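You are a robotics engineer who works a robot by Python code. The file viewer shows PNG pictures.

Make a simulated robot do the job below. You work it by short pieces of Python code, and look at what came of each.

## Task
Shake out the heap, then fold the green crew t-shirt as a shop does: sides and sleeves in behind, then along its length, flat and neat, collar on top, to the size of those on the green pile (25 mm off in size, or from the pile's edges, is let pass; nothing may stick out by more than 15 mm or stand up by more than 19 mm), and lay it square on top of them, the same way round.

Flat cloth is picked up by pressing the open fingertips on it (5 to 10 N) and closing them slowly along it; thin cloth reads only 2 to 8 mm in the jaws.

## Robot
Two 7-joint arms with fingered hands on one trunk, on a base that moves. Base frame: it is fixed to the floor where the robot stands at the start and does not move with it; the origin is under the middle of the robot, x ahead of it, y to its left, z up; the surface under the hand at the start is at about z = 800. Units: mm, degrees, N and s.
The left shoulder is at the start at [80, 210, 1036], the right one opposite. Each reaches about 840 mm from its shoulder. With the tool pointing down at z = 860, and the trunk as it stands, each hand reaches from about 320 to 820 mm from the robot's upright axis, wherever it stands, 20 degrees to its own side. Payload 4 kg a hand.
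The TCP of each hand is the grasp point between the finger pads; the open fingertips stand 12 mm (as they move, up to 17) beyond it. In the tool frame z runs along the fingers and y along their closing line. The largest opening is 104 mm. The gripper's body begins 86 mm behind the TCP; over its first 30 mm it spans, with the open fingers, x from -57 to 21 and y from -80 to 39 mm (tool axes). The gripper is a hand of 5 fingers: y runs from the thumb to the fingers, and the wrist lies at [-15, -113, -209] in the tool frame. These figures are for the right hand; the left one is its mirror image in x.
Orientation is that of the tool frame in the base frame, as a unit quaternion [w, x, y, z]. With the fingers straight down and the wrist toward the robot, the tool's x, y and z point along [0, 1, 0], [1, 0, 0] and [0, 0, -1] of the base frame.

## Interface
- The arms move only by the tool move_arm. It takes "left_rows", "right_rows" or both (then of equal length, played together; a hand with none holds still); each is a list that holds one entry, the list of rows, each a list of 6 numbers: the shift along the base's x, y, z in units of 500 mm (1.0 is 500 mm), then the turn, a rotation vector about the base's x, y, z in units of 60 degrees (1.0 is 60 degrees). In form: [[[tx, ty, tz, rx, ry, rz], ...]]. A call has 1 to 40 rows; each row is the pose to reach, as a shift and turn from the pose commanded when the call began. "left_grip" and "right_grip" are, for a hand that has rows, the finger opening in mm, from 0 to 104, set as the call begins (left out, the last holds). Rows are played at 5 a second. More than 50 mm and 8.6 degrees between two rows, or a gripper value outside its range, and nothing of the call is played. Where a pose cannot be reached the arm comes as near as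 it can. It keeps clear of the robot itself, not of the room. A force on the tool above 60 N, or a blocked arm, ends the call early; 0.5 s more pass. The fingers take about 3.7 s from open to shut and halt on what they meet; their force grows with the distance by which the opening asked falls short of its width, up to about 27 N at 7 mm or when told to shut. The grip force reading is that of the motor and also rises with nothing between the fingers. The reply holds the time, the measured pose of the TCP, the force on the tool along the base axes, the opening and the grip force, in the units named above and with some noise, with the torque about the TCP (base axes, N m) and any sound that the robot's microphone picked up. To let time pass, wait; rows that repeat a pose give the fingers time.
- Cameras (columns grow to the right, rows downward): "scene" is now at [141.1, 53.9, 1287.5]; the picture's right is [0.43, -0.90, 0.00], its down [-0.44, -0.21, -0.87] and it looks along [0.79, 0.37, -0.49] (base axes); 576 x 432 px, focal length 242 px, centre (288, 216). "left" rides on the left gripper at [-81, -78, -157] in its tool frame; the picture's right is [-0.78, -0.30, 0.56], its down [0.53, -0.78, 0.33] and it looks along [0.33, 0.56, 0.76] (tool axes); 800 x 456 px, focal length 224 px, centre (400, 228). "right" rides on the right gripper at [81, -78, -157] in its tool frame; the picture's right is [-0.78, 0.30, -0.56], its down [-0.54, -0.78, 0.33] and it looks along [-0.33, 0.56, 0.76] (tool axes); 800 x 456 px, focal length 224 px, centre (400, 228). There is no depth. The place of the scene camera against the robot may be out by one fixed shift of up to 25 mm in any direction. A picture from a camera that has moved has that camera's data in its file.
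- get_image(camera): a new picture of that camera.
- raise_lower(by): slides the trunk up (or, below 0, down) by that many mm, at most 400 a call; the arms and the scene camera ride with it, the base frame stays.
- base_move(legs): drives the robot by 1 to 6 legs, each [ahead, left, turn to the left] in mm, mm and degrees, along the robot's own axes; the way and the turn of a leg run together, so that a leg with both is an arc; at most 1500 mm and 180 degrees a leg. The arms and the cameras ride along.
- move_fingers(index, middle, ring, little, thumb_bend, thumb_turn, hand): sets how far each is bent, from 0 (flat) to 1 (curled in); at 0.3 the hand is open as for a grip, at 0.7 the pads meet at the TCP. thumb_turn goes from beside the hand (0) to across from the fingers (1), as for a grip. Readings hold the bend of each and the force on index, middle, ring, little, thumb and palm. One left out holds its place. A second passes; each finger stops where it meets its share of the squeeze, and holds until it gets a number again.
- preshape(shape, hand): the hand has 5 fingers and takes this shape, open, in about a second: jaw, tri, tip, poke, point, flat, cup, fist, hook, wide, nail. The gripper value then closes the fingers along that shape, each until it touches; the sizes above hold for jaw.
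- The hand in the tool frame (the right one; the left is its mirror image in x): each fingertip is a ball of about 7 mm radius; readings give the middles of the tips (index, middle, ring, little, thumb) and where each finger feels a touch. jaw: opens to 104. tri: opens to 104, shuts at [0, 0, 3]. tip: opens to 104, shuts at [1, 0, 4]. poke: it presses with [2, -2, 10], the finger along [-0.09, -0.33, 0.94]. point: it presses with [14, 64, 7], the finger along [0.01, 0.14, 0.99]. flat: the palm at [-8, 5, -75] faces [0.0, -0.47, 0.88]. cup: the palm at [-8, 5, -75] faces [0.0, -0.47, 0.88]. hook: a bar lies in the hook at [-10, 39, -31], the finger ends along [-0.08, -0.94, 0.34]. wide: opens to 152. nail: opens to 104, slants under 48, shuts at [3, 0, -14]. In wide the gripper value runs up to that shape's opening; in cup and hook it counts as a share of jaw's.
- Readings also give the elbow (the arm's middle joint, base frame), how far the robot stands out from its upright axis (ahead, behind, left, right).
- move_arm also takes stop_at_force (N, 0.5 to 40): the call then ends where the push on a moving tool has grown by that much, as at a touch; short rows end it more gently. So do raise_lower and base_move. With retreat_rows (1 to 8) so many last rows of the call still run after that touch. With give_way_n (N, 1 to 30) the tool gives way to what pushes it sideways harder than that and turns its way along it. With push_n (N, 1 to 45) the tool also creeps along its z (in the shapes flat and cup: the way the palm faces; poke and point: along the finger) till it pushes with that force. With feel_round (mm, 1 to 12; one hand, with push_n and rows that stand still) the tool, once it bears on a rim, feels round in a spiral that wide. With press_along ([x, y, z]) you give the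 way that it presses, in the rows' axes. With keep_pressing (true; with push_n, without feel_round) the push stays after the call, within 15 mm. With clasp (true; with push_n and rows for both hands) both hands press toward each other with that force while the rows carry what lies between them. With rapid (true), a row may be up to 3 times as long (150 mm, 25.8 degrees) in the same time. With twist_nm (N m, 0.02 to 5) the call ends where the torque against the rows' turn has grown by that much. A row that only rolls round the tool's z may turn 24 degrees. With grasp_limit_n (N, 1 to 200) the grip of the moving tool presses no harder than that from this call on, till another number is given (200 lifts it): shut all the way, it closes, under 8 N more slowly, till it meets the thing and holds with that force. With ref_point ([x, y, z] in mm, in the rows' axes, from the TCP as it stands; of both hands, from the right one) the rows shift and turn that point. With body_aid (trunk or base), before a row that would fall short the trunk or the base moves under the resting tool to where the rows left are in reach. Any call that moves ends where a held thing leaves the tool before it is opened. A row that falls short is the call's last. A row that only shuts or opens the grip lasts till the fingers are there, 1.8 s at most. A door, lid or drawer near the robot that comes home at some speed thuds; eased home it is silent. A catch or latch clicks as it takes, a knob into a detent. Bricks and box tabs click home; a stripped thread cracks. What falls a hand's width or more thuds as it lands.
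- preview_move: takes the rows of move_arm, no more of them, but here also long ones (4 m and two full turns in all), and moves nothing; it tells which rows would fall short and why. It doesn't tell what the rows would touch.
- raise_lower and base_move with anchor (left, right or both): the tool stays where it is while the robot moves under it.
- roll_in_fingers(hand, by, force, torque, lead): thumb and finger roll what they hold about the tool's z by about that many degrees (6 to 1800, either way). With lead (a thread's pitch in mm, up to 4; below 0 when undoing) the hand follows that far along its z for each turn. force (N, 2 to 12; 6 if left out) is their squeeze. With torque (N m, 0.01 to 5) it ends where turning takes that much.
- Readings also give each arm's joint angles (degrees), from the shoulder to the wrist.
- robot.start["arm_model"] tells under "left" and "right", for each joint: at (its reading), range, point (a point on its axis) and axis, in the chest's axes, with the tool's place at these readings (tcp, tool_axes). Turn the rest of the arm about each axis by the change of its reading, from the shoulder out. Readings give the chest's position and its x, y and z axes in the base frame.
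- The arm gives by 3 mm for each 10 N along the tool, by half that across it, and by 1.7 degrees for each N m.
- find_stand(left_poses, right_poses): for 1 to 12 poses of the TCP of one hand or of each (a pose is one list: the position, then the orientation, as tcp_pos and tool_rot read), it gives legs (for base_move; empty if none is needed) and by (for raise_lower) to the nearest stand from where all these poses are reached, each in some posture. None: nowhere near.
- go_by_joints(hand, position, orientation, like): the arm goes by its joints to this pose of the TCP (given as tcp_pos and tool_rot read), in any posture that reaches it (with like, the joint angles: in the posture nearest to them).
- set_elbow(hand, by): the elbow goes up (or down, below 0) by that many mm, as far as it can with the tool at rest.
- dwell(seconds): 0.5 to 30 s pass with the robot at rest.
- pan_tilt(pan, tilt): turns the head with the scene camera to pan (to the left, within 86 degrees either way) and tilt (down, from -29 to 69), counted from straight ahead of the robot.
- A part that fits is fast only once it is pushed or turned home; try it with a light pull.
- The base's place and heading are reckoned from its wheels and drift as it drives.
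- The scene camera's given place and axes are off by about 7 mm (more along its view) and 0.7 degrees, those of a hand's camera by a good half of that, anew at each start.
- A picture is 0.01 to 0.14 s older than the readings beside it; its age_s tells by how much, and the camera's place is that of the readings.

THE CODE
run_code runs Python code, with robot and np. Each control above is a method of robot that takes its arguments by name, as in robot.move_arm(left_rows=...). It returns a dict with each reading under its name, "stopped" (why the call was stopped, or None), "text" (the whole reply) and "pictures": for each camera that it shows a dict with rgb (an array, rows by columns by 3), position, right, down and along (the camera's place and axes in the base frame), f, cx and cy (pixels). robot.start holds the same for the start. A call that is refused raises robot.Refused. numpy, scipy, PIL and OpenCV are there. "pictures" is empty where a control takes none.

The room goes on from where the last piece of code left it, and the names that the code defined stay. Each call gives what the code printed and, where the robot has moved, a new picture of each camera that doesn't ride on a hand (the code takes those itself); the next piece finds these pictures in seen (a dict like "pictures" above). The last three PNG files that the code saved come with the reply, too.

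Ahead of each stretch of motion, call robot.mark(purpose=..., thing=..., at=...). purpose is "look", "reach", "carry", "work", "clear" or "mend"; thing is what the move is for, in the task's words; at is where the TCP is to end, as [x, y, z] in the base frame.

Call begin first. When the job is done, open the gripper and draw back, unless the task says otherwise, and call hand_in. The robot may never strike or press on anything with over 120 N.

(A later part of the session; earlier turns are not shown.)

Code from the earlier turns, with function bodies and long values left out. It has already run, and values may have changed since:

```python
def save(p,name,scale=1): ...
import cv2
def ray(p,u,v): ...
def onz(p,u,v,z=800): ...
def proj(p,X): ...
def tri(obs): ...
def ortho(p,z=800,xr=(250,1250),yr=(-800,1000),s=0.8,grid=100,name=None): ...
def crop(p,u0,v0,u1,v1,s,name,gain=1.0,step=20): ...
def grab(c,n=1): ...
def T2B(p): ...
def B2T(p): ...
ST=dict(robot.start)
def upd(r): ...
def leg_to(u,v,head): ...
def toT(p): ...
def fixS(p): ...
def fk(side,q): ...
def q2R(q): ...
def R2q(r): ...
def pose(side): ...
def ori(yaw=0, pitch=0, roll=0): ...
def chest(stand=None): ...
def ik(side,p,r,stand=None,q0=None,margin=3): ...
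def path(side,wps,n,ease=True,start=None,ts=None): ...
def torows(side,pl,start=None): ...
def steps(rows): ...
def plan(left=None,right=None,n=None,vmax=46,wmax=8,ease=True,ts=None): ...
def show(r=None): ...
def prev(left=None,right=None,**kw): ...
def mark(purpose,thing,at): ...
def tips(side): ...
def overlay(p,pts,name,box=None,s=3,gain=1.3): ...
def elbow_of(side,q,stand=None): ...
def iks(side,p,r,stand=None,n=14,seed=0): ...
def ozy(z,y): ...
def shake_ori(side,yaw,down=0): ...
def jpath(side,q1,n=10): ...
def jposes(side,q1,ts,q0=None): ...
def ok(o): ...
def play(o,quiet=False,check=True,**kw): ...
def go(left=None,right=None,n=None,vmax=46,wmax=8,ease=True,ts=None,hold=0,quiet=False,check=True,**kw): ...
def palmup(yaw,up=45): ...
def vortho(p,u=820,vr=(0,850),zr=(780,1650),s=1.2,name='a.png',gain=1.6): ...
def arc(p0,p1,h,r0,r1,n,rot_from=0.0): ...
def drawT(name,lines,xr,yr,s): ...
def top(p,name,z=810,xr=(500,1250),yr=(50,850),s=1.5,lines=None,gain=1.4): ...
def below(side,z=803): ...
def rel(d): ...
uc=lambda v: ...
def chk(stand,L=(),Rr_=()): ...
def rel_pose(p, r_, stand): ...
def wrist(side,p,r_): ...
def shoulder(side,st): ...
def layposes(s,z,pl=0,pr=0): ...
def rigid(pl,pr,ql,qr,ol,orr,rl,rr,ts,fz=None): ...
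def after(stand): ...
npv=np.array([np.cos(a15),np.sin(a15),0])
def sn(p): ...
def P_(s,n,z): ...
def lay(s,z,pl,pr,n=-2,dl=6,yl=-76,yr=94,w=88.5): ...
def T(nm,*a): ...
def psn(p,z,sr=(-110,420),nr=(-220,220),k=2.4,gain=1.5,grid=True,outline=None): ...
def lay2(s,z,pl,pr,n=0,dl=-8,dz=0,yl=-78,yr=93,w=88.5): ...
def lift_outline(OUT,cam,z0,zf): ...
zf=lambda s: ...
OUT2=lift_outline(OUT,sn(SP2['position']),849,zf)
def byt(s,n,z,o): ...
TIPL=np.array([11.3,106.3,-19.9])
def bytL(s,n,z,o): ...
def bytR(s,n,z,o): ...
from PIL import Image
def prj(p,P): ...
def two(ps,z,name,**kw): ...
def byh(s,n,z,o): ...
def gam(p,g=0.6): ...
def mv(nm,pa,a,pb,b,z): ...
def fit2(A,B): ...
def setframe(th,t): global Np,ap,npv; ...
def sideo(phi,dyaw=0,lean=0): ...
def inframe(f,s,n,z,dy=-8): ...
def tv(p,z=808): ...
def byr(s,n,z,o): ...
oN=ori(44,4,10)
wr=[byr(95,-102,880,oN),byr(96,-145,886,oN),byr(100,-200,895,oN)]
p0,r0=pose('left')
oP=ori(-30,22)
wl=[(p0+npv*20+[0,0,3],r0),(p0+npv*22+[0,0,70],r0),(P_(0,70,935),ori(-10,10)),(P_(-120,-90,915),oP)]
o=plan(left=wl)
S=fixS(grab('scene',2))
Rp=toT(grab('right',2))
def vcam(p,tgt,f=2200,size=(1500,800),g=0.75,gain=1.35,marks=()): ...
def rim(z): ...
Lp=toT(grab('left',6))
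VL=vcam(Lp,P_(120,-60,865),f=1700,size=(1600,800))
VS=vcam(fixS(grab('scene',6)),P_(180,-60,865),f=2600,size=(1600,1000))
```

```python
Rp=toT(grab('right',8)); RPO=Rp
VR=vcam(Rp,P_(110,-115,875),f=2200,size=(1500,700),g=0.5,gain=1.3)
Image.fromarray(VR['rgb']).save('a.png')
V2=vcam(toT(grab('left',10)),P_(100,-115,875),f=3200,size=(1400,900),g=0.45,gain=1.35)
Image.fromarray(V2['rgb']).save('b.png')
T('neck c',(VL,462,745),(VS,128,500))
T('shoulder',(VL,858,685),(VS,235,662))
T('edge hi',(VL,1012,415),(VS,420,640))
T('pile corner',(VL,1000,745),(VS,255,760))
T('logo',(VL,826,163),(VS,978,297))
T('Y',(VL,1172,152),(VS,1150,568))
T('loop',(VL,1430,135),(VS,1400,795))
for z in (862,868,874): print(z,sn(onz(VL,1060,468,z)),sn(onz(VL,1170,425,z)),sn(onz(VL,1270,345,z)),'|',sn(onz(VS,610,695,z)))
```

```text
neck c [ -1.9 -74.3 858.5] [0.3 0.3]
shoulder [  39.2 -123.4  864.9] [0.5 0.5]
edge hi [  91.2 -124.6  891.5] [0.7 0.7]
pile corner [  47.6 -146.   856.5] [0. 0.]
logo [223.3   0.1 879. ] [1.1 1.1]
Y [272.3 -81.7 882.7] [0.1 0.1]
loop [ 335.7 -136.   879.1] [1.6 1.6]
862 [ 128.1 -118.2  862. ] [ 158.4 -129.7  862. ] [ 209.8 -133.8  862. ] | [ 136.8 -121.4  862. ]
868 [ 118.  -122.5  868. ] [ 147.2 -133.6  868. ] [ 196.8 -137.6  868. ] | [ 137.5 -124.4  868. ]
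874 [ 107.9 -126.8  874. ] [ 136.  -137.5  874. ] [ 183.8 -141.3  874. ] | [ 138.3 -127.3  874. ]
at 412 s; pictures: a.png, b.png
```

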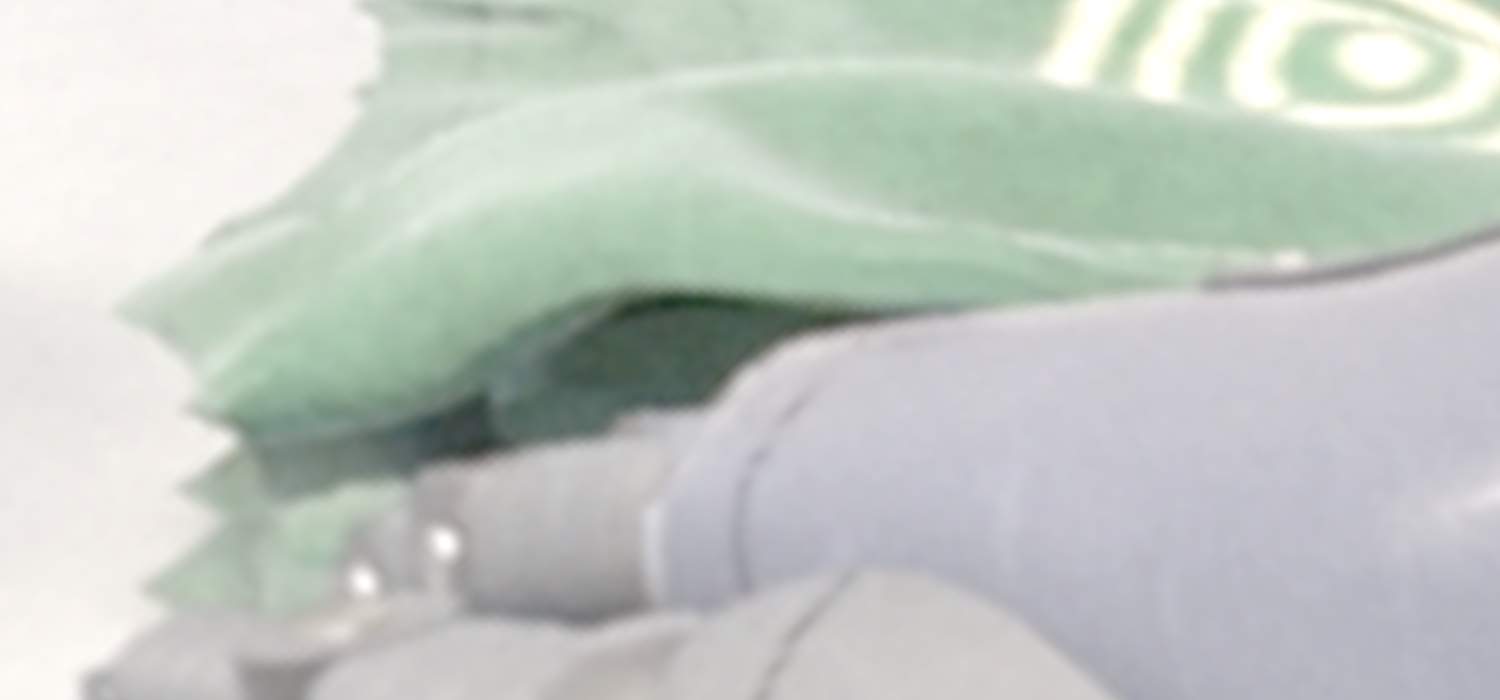

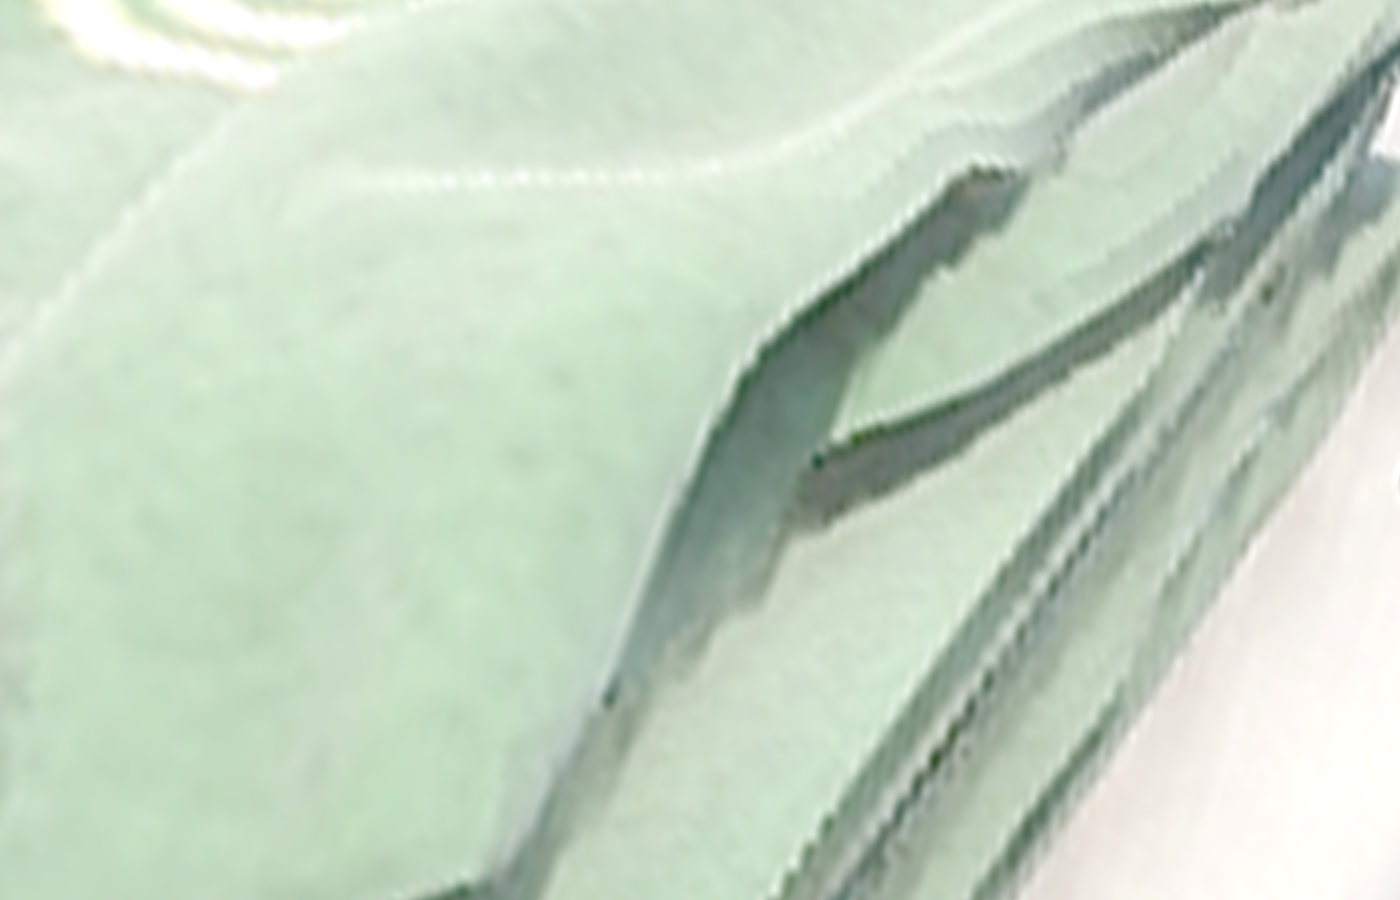

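```python
print(np.array(ST['left_fingertips']),TIPL)
oPR=ori(60,26)
wr=[(P_(230,-270,900),ori(55,10,8)),(P_(400,-220,925),ori(60,20,2)),(P_(520,-100,920),oPR)]
print(ok(plan(right=wr)))
for yw in (-45,-60,-75):
    o=ori(yw,25)
    wl=[bytL(60,10,945,o),bytL(172,15,905,o),bytL(175,10,879,o),bytL(175,-120,877,o),bytL(175,-165,879,o)]
    print(yw,[sn(wl[2][0]+o.apply(t)).tolist() for t in ST['left_fingertips']],ok(plan(left=wl))[1][:200])
```

```text
[[-11.8  92.3 -20.7]
 [ 11.1 101.3 -15. ]
 [ 31.6  93.3 -18.6]
 [ 53.8  70.1 -30.7]
 [-40.1  56.1 -46.9]] [ 11.3 106.3 -19.9]
(False, 'right hand would fall short: row 3, 4, 5, 6, 7, 8, 9, 10, 11, 12, 13 (row 3: joint 3 at its end (1 is at the shoulder); short by 33.0 mm and 4.0 degrees; another posture of the arm reaches the last pose; with body_aid the robot looks for a place from which the rows are in reach)')
-45 [[175.3, -16.5, 873.8], [173.0, 8.6, 872.4], [155.1, 21.9, 872.3], [121.4, 28.1, 873.5], [151.5, -63.0, 882.3]] every row is in reach
-60 [[168.4, -15.7, 873.8], [172.7, 9.2, 872.4], [158.9, 26.7, 872.3], [127.9, 41.3, 873.5], [133.4, -54.4, 882.3]] every row is in reach
-75 [[162.0, -13.1, 873.8], [172.5, 9.8, 872.4], [163.7, 30.3, 872.3], [137.6, 52.5, 873.5], [118.1, -41.5, 882.3]] left hand would fall short: row 9, 12 (row 9: joint 4 at its end (1 is at the shoulder); short by 10.0 mm and 1.0 degrees; another posture of the arm reaches the last pose; with body_aid the robot loo
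at 412 s; pictures: scene
```

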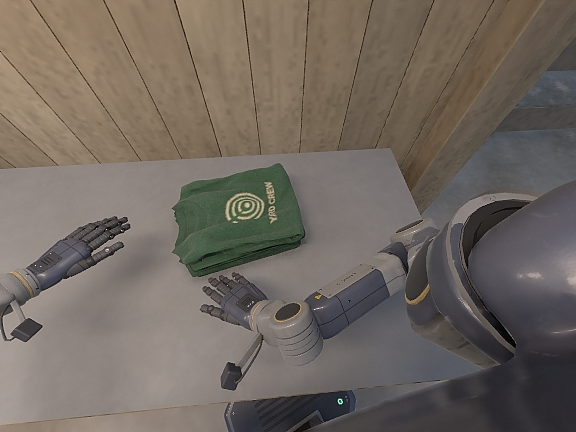

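```python
FL=np.array([[-12,96.3,-25],[9.5,106,-18.8],[32.8,97,-24.1],[55.1,76.4,-35.5],[-40.8,56.8,-46.7]])
FR=FL*[-1,1,1]
opts=dict(a=[(P_(190,-200,930),ori(60,10,6)),(P_(340,-110,945),ori(65,20,0)),(P_(520,-100,920),oPR)],
 b=[(P_(200,-150,930),ori(65,15,0)),(P_(360,-60,940),ori(70,24,0)),(P_(520,-100,920),oPR)],
 c=[(P_(200,-220,920),ori(75,15,0)),(P_(360,-140,930),ori(80,24,0)),(P_(500,-100,920),ori(75,26))])
for k,wr in opts.items(): o=plan(right=wr);print(k,len(o['right_rows'][0]),ok(o)[1][:220])
o=ori(-55,25)
for z in (878,):
    p=P_(172,10,z)-o.apply(FL[1]); print([sn(p+o.apply(t)).tolist() for t in FL],'palm',sn(p+o.apply([8,5,-75])))
```

```text
a 14 every row is in reach
b 16 every row is in reach
c 15 every row is in reach
[[168.7, -14.1, 879.5], [172.0, 10.0, 878.0], [154.2, 28.3, 879.0], [124.5, 41.2, 880.6], [136.3, -56.6, 882.5]] palm [ 64.2 -30.9 886.3]
at 412 s; pictures: scene
```

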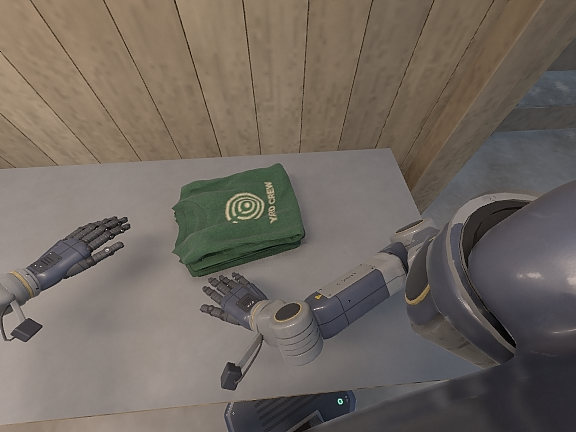

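```python
def byth(s,n,z,o): return (P_(s,n,z)-o.apply(FL[4]),o)
for rl_ in (6,-6):
    o=ori(-55,25,rl_); p=byth(138,-20,881,o)[0]; print(rl_,[sn(p+o.apply(t)).tolist() for t in FL],'palm',sn(p+o.apply([8,5,-75])))
oS=ori(-55,25,6)
wl=[byth(20,-10,950,ori(-42,24,3)),byth(125,-12,925,oS),byth(138,-14,900,oS)]
o=plan(left=wl,right=opts['a']); print(len(o['left_rows'][0]),ok(o))
print(ok(plan(left=wl+[byth(138,-25,881,oS),byth(138,-150,880,oS),byth(138,-180,886,oS),byth(120,-190,920,oS)])))
```

```text
6 [[170.3, 22.6, 881.1], [173.6, 46.8, 881.8], [156.0, 64.9, 885.2], [126.4, 77.5, 889.2], [138.0, -20.0, 881.0]] palm [ 66.2   5.  889.8]
-6 [[170.5, 22.0, 875.0], [174.0, 45.9, 871.3], [156.2, 64.2, 869.8], [126.5, 77.1, 869.1], [138.0, -20.0, 881.0]] palm [ 65.9   5.8 879.6]
14 (True, 'every row is in reach')
(True, 'every row is in reach')
at 412 s; pictures: scene
```

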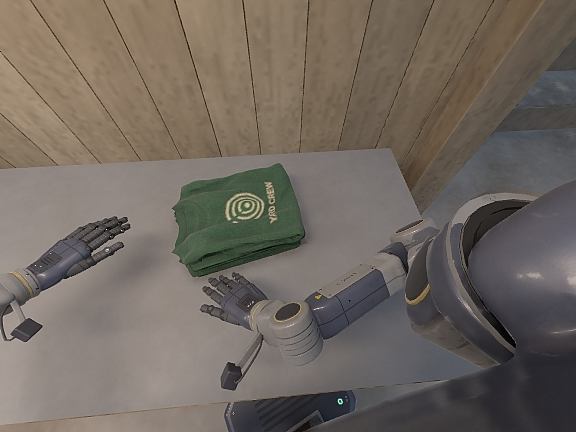

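```python
oS=ori(-55,25,8)
wl=[byth(20,-10,950,ori(-42,24,3)),byth(125,-12,925,oS),byth(138,-14,900,oS)]
mark('mend','hump at the near side of the green t-shirt',wl[-1][0])
r=go(left=wl,right=opts['a'])
print(np.array([sn(t) for t in tips('left')]))
Rp=toT(grab('right',4)); RPP=Rp
VR=vcam(Rp,P_(190,-30,865),f=1500,size=(1600,800)); Image.fromarray(VR['rgb']).save('a.png')
```

```text
t 415.5 stopped None
left [1029.7 -131.4  839.1] z [0.35, -0.27, -0.9] y [0.47, -0.78, 0.42] F [ 1.5  1.  -0.9] open 96.1 grip 0.1 ff [0.1, 0.0, 0.0, 0.1, 0.0, 0.0] q [21.0, 47.0, -65.0, 45.0, 110.0, -52.0, -98.0]
right [1021.8 -577.5  920.3] z [0.21, 0.38, -0.9] y [0.45, 0.78, 0.44] F [-0.9  0.4  2.3] open 0.0 grip 0.1 ff [0.1, 0.0, 0.0, 0.1, 0.0, 0.1] q [100.0, 89.0, -134.0, 88.0, 9.0, 40.0, 53.0]
chest [ 506.2 -377.4 1260.8]
["left joints allow a turn about the tool's z of: [40.0, -30.0]", "right joints allow a turn about the tool's z of: [30.0, -130.0]"]
[[171.6  29.6 898.5]
 [174.7  54.3 901.8]
 [156.4  71.2 901.6]
 [127.1  83.5 910.5]
 [138.8 -13.  899. ]]
at 416 s; pictures: scene, a.png
```

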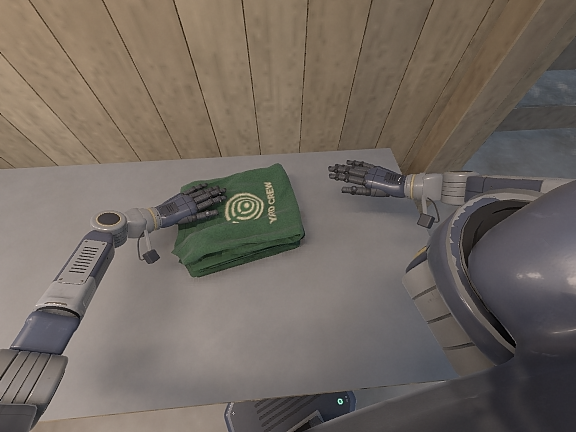

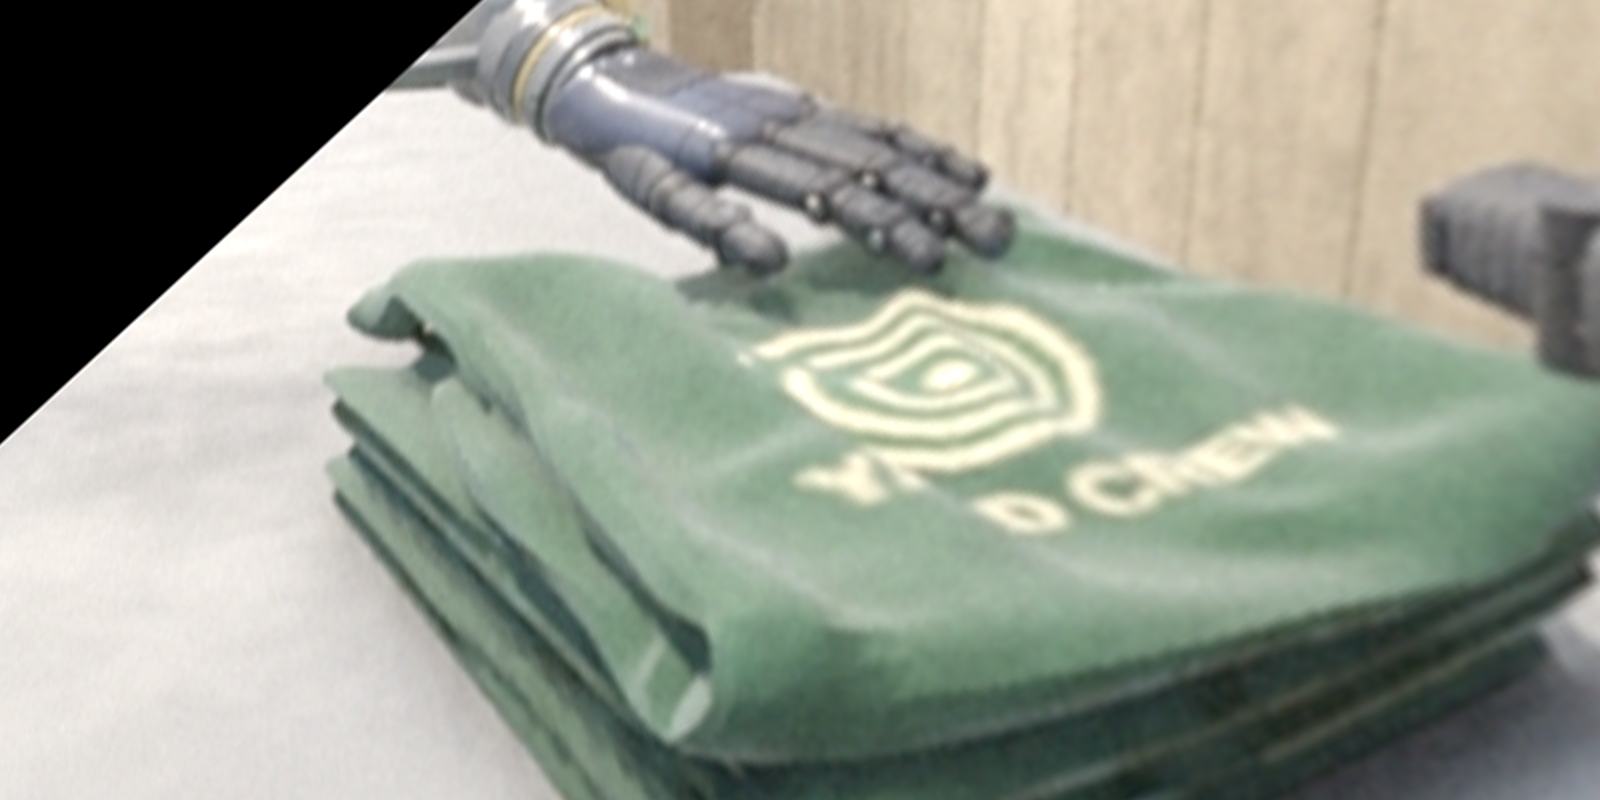

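```python
print('elbow R',B2T(ST['right_elbow']),'L',B2T(ST['left_elbow']))
wl=[byth(138,-24,882,oS),byth(138,-60,881,oS),byth(138,-150,880,oS),byth(138,-180,884,oS),byth(110,-195,925,oS)]
mark('mend','hump at the near side of the green t-shirt, smoothed out',wl[-2][0])
r=go(left=wl,n=18)
S=fixS(grab('scene',2)); Rp=toT(grab('right',4)); Lp=toT(grab('left',2))
VR=vcam(Rp,P_(190,-30,865),f=1500,size=(1600,800)); Image.fromarray(VR['rgb']).save('a.png')
Image.fromarray(psn(S,874,outline=OUT2)).save('b.png')
Image.fromarray(Lp['rgb']).resize((1600,912),Image.LANCZOS).save('c.png')
```

```text
elbow R [ 732.1 -825.5 1268. ] L [ 620.9   12.5 1050. ]
t 420.1 stopped None
left [ 846.5 -149.8  865.3] z [0.35, -0.27, -0.9] y [0.47, -0.78, 0.42] F [ 2.2  0.2 -2.2] open 96.1 grip 0.1 ff [0.1, 0.0, 0.0, 0.0, 0.0, 0.0] q [78.0, 30.0, -99.0, 92.0, 88.0, -58.0, -84.0]
right [1022.1 -577.1  920.6] z [0.21, 0.38, -0.9] y [0.45, 0.78, 0.44] F [-0.6 -0.7  1.9] open 0.0 grip 0.0 ff [0.0, 0.0, 0.0, 0.0, 0.1, 0.1] q [100.0, 89.0, -134.0, 88.0, 9.0, 40.0, 53.0]
chest [ 505.3 -377.5 1261.7]
["left joints allow a turn about the tool's z of: [240.0, -40.0]"]
at 420 s; pictures: scene, a.png, b.png, c.png
```

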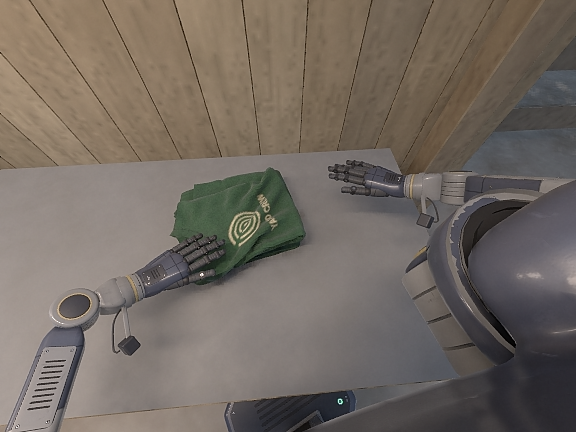

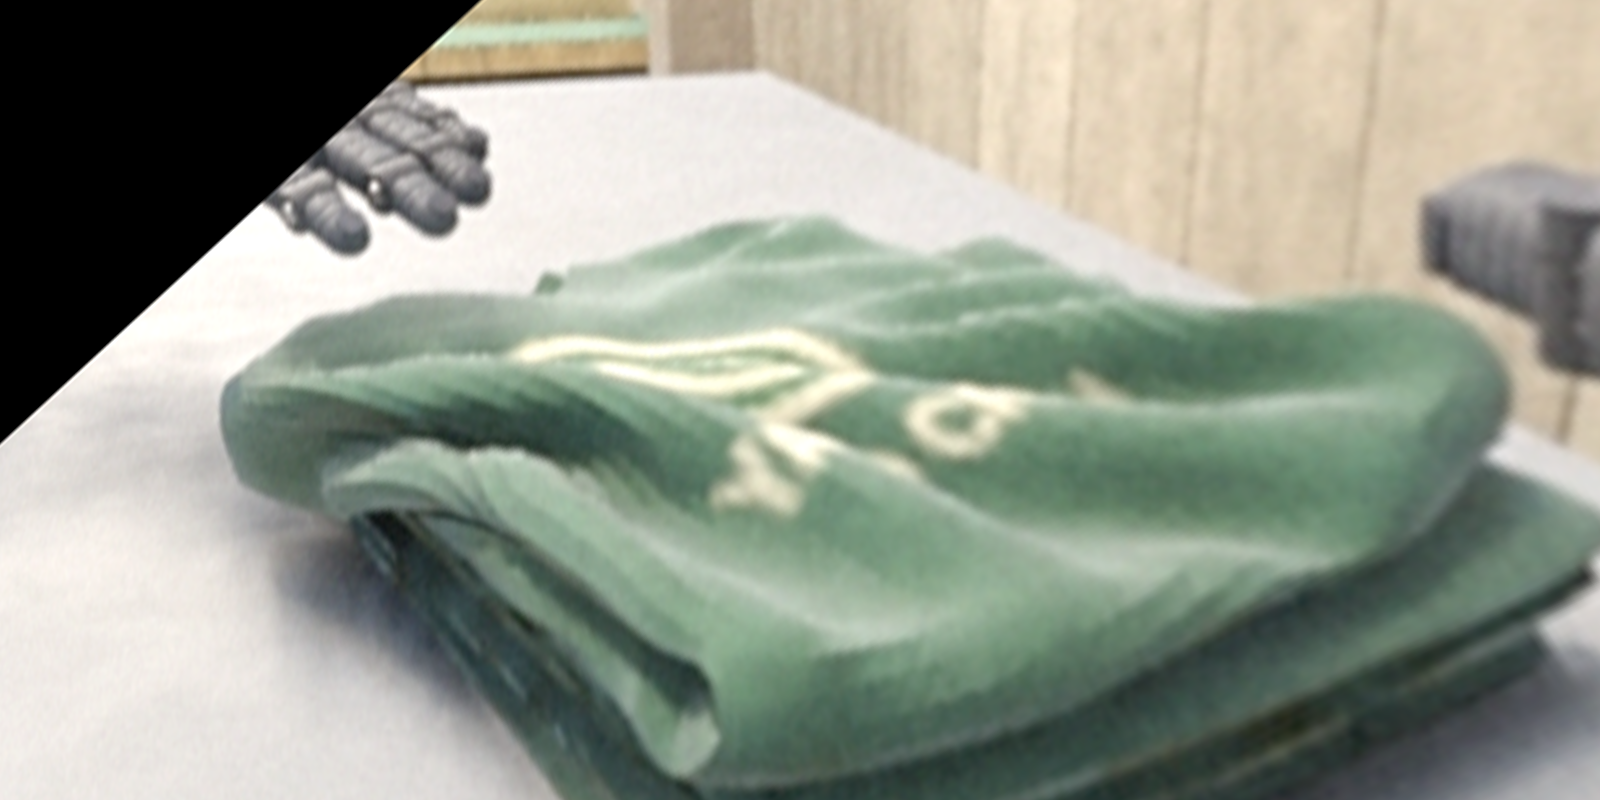

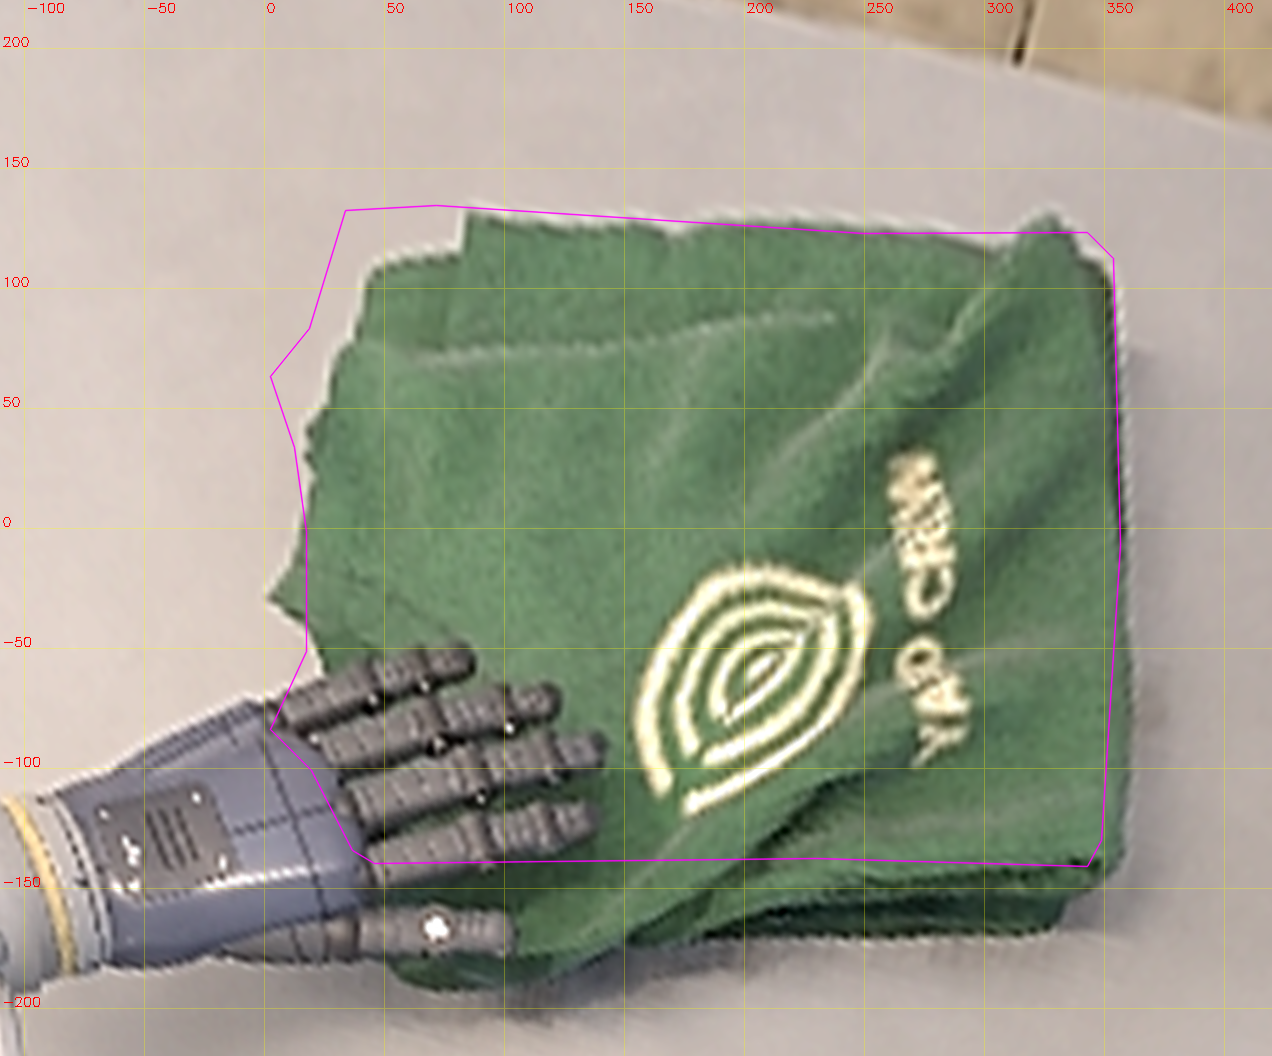

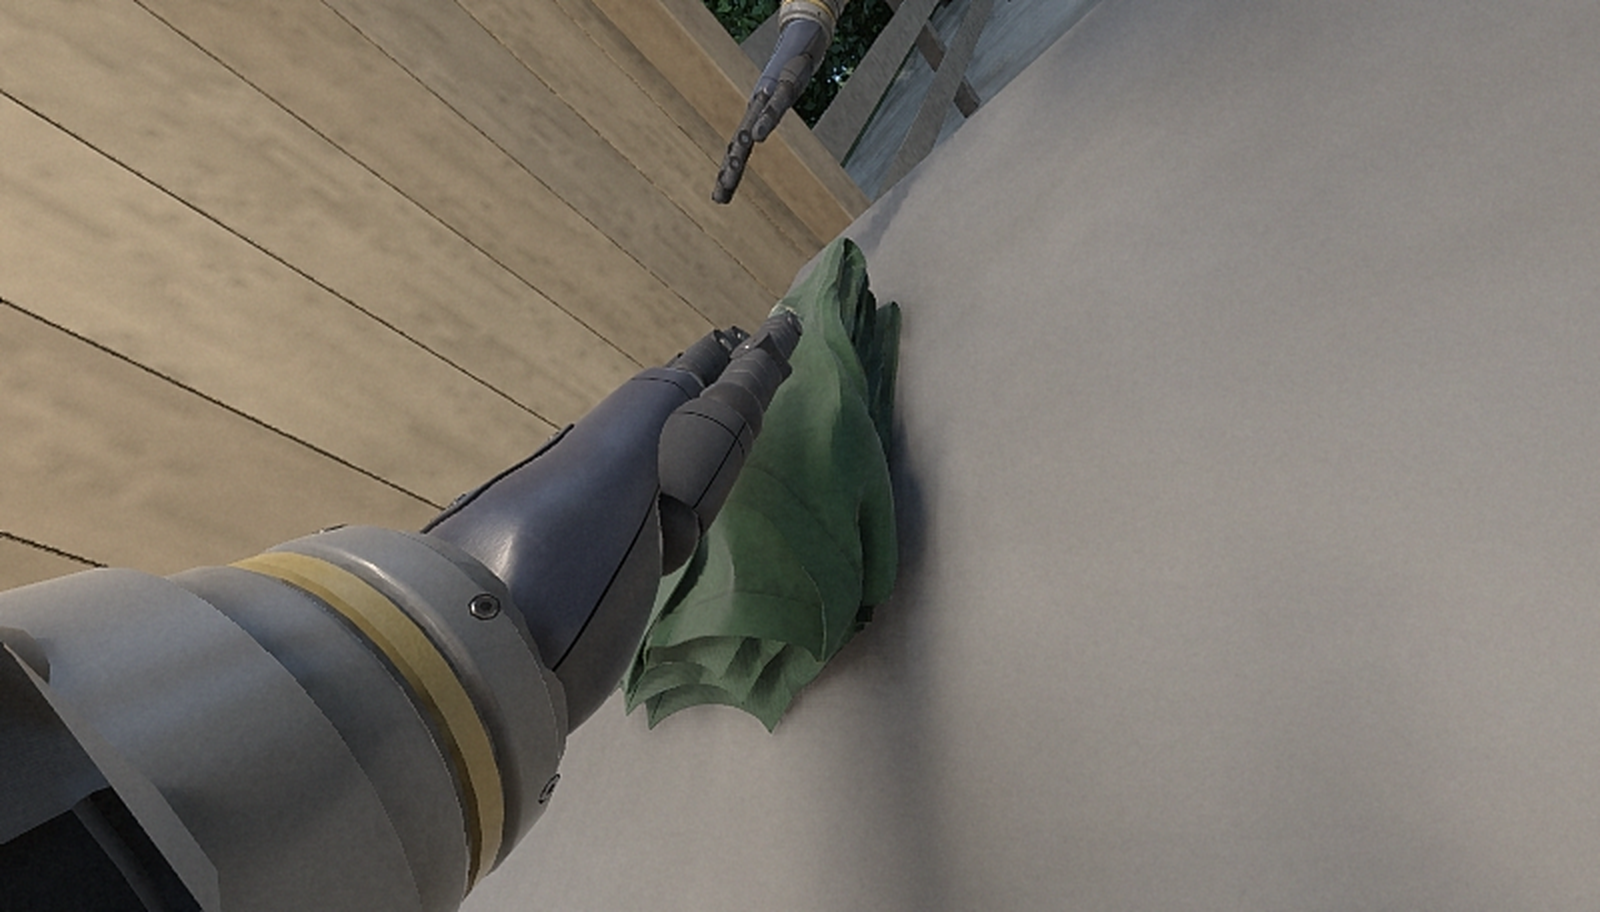

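```python
SPQ=S; RPQ=Rp; LPQ=Lp
wl=[(P_(40,-120,935),ori(-35,20,4)),(P_(10,10,965),ori(0,8))]
o=plan(left=wl); print(len(o['left_rows'][0]),ok(o))
mark('mend','far shoulder of the green t-shirt',wl[-1][0])
r=play(o)
r=upd(robot.preshape(shape='jaw',hand='left'))
S=fixS(grab('scene',4)); Lp=toT(grab('left',3)); SPR=S; LPR=Lp
VS=vcam(S,P_(170,-40,865),f=2300,size=(1600,1100)); Image.fromarray(VS['rgb']).save('a.png')
Image.fromarray(Lp['rgb']).resize((1600,912),Image.LANCZOS).save('b.png')
Image.fromarray(psn(Lp,874,outline=OUT2,nr=(-240,200))).save('c.png'); print(sn(Lp['position']))
```

```text
10 (True, 'every row is in reach')
t 422.5 stopped None
left [996.9 -55.2 965.3] z [0.14, -0.0, -0.99] y [0.99, -0.0, 0.14] F [ 0.7 -0.4 -1.3] open 96.1 grip 0.0 ff [0.1, 0.0, 0.0, 0.0, 0.0, 0.0] q [34.0, 49.0, -67.0, 90.0, 35.0, -63.0, 16.0]
right [1022.2 -577.2  920.6] z [0.21, 0.38, -0.9] y [0.45, 0.78, 0.44] F [ 0.4 -0.3  2.3] open 0.0 grip 0.0 ff [0.0, 0.0, 0.0, 0.1, 0.0, 0.0] q [100.0, 89.0, -134.0, 88.0, 9.0, 40.0, 53.0]
chest [ 506.1 -377.4 1260.8]
["left joints allow a turn about the tool's z of: [130.0, -100.0]"]
[  62.  -107.4 1108.4]
at 423 s; pictures: scene, a.png, b.png, c.png
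```

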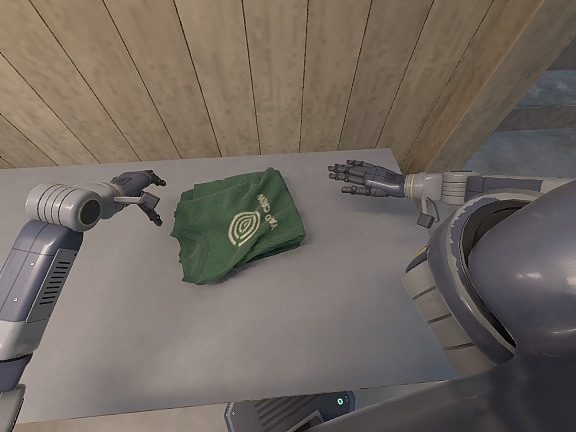

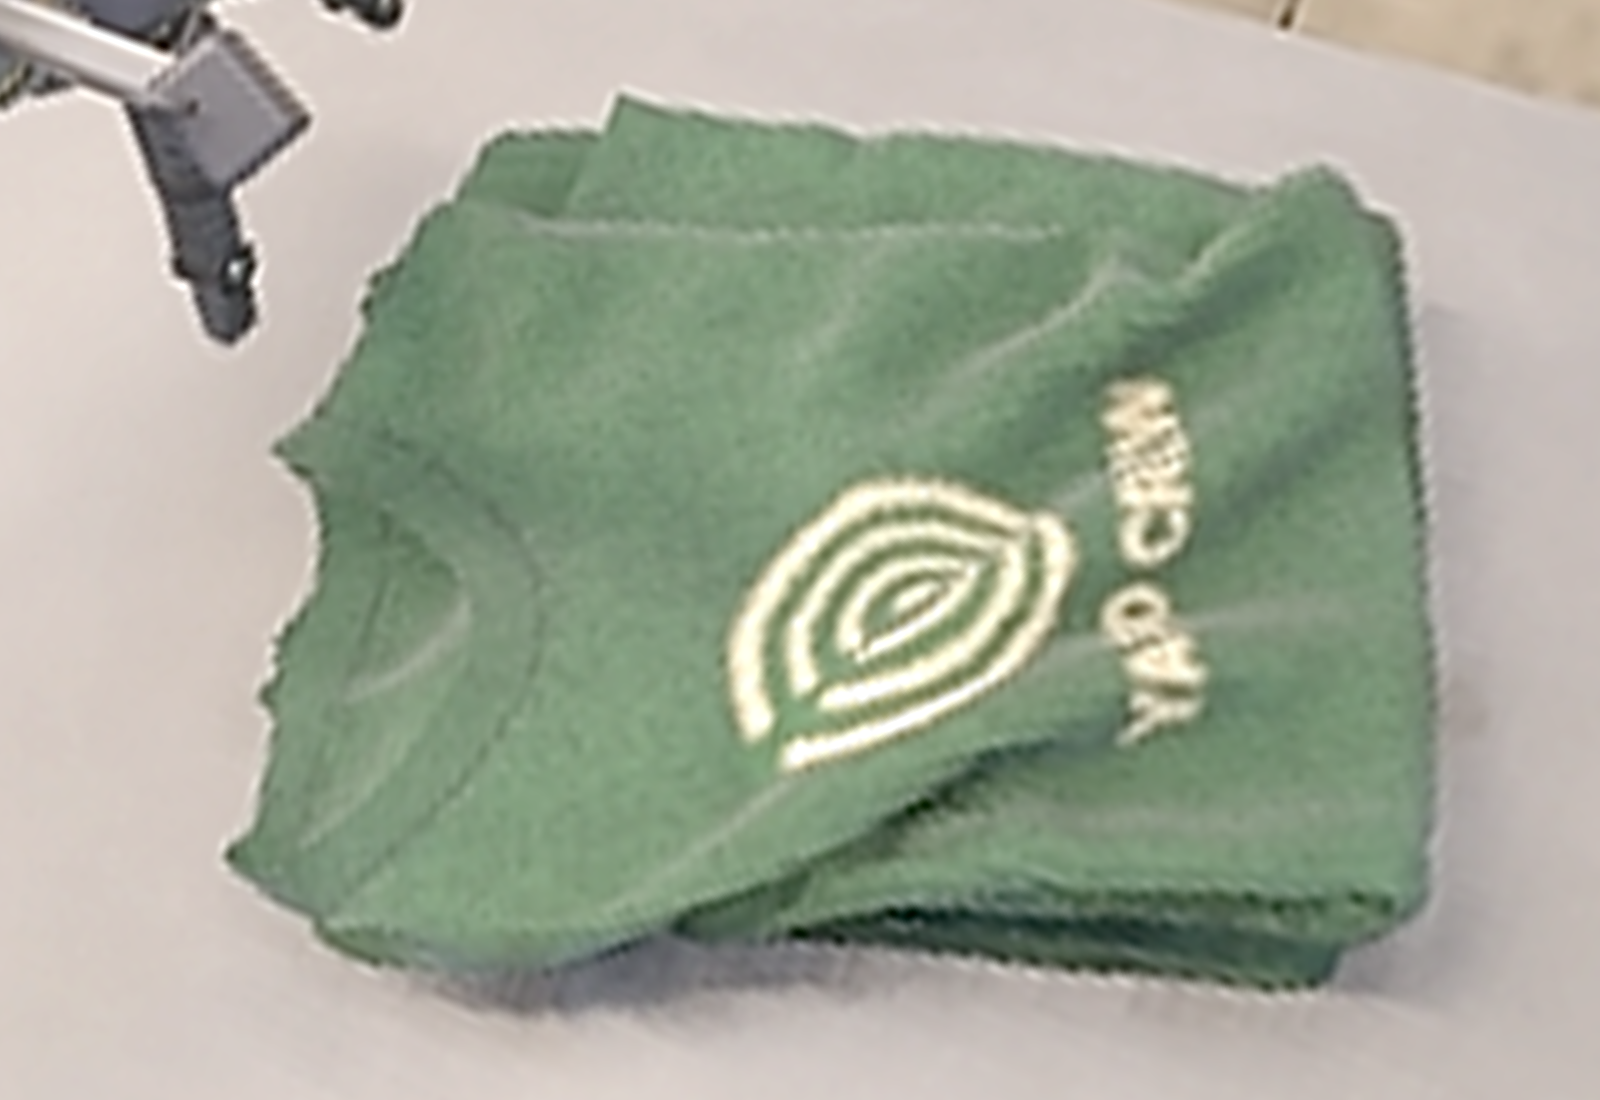

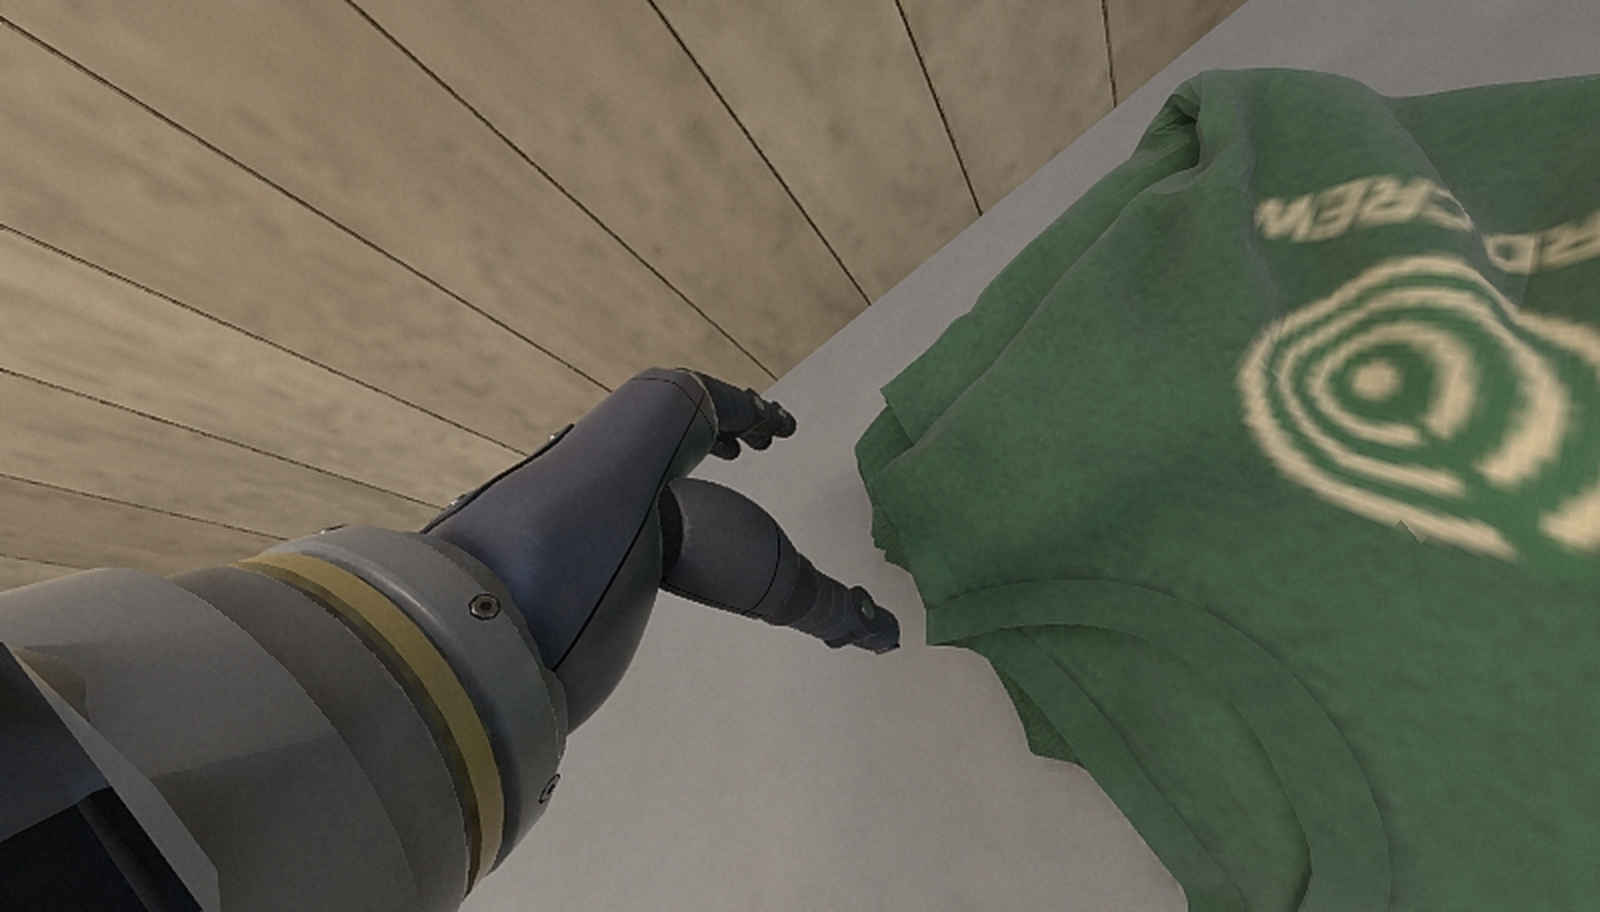

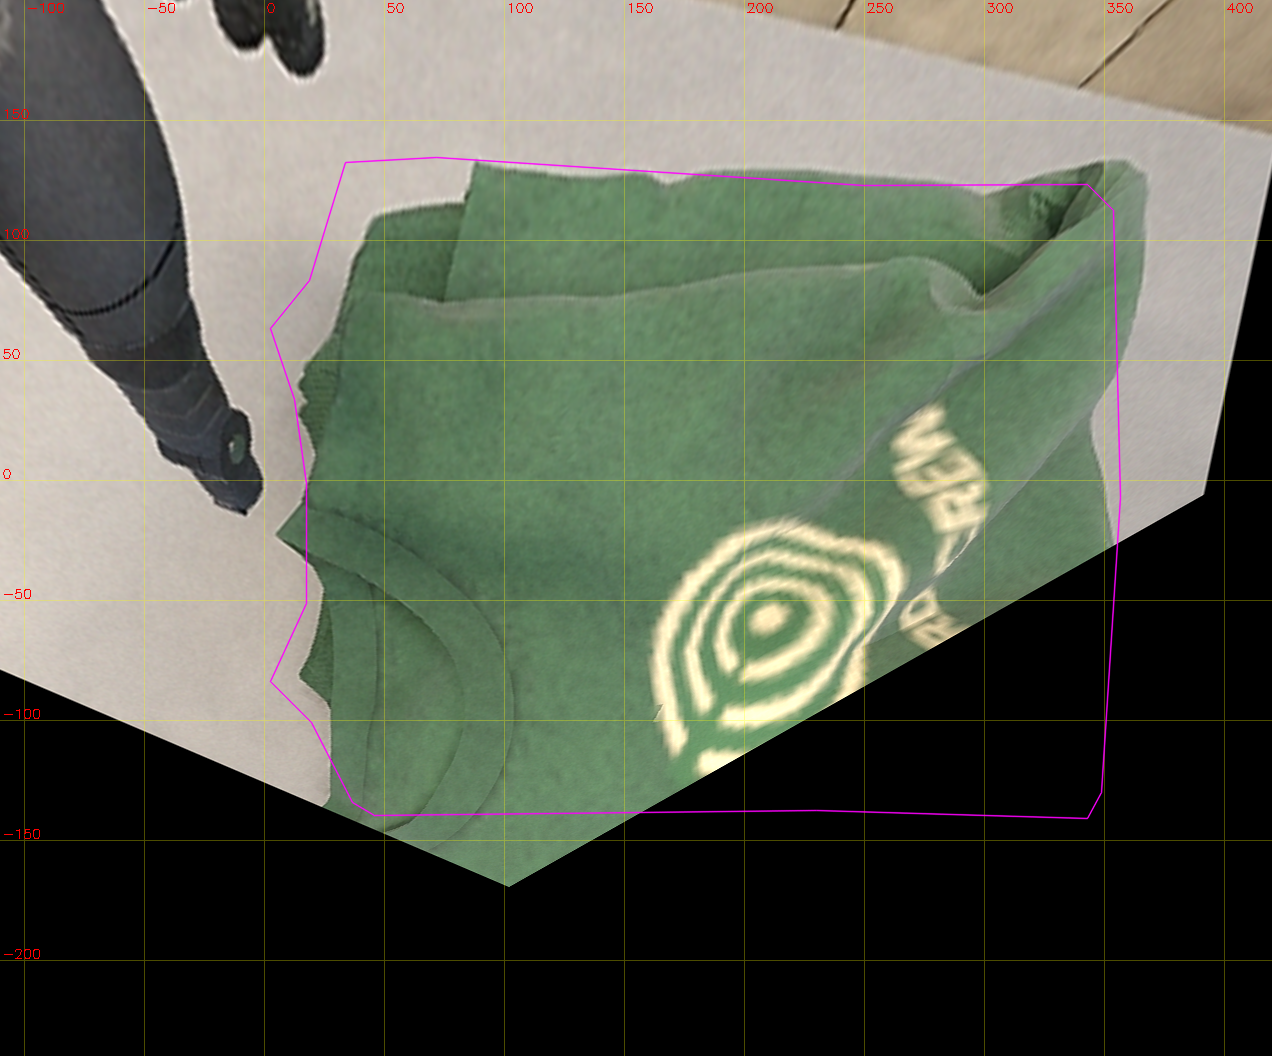

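```python
Rp=toT(grab('right',4)); VR=vcam(Rp,P_(300,60,880),f=2600,size=(1400,800)); 
VL=vcam(LPR,P_(300,70,880),f=2200,size=(1400,800))
VS2=vcam(SPR,P_(300,70,880),f=5000,size=(1400,800))
Image.fromarray(VR['rgb']).save('a.png');Image.fromarray(VL['rgb']).save('b.png');Image.fromarray(VS2['rgb']).save('c.png')
T('neck far',(LPR,463.5,321.5),(VS,275,445))
T('shoulder far',(LPR,440,235.5),(VS,445,205))
T('hem far',(LPR,440.5,195),(VS,622,95))
T('pile sh',(LPR,428,225),(VS,490,137))
T('logo',(LPR,687.5,191),(VS,918,600))
```

```text
neck far [ -0.6 -16.6 858.6] [2.3 2.3]
shoulder far [ 50.4  37.2 923.6] [2.3 2.3]
hem far [ 87.4 125.7 881. ] [0. 0.]
pile sh [ 45.5 103.7 878.5] [0.2 0.2]
logo [208.2 -58.5 875.2] [0.9 0.9]
at 423 s; pictures: a.png, b.png, c.png
```

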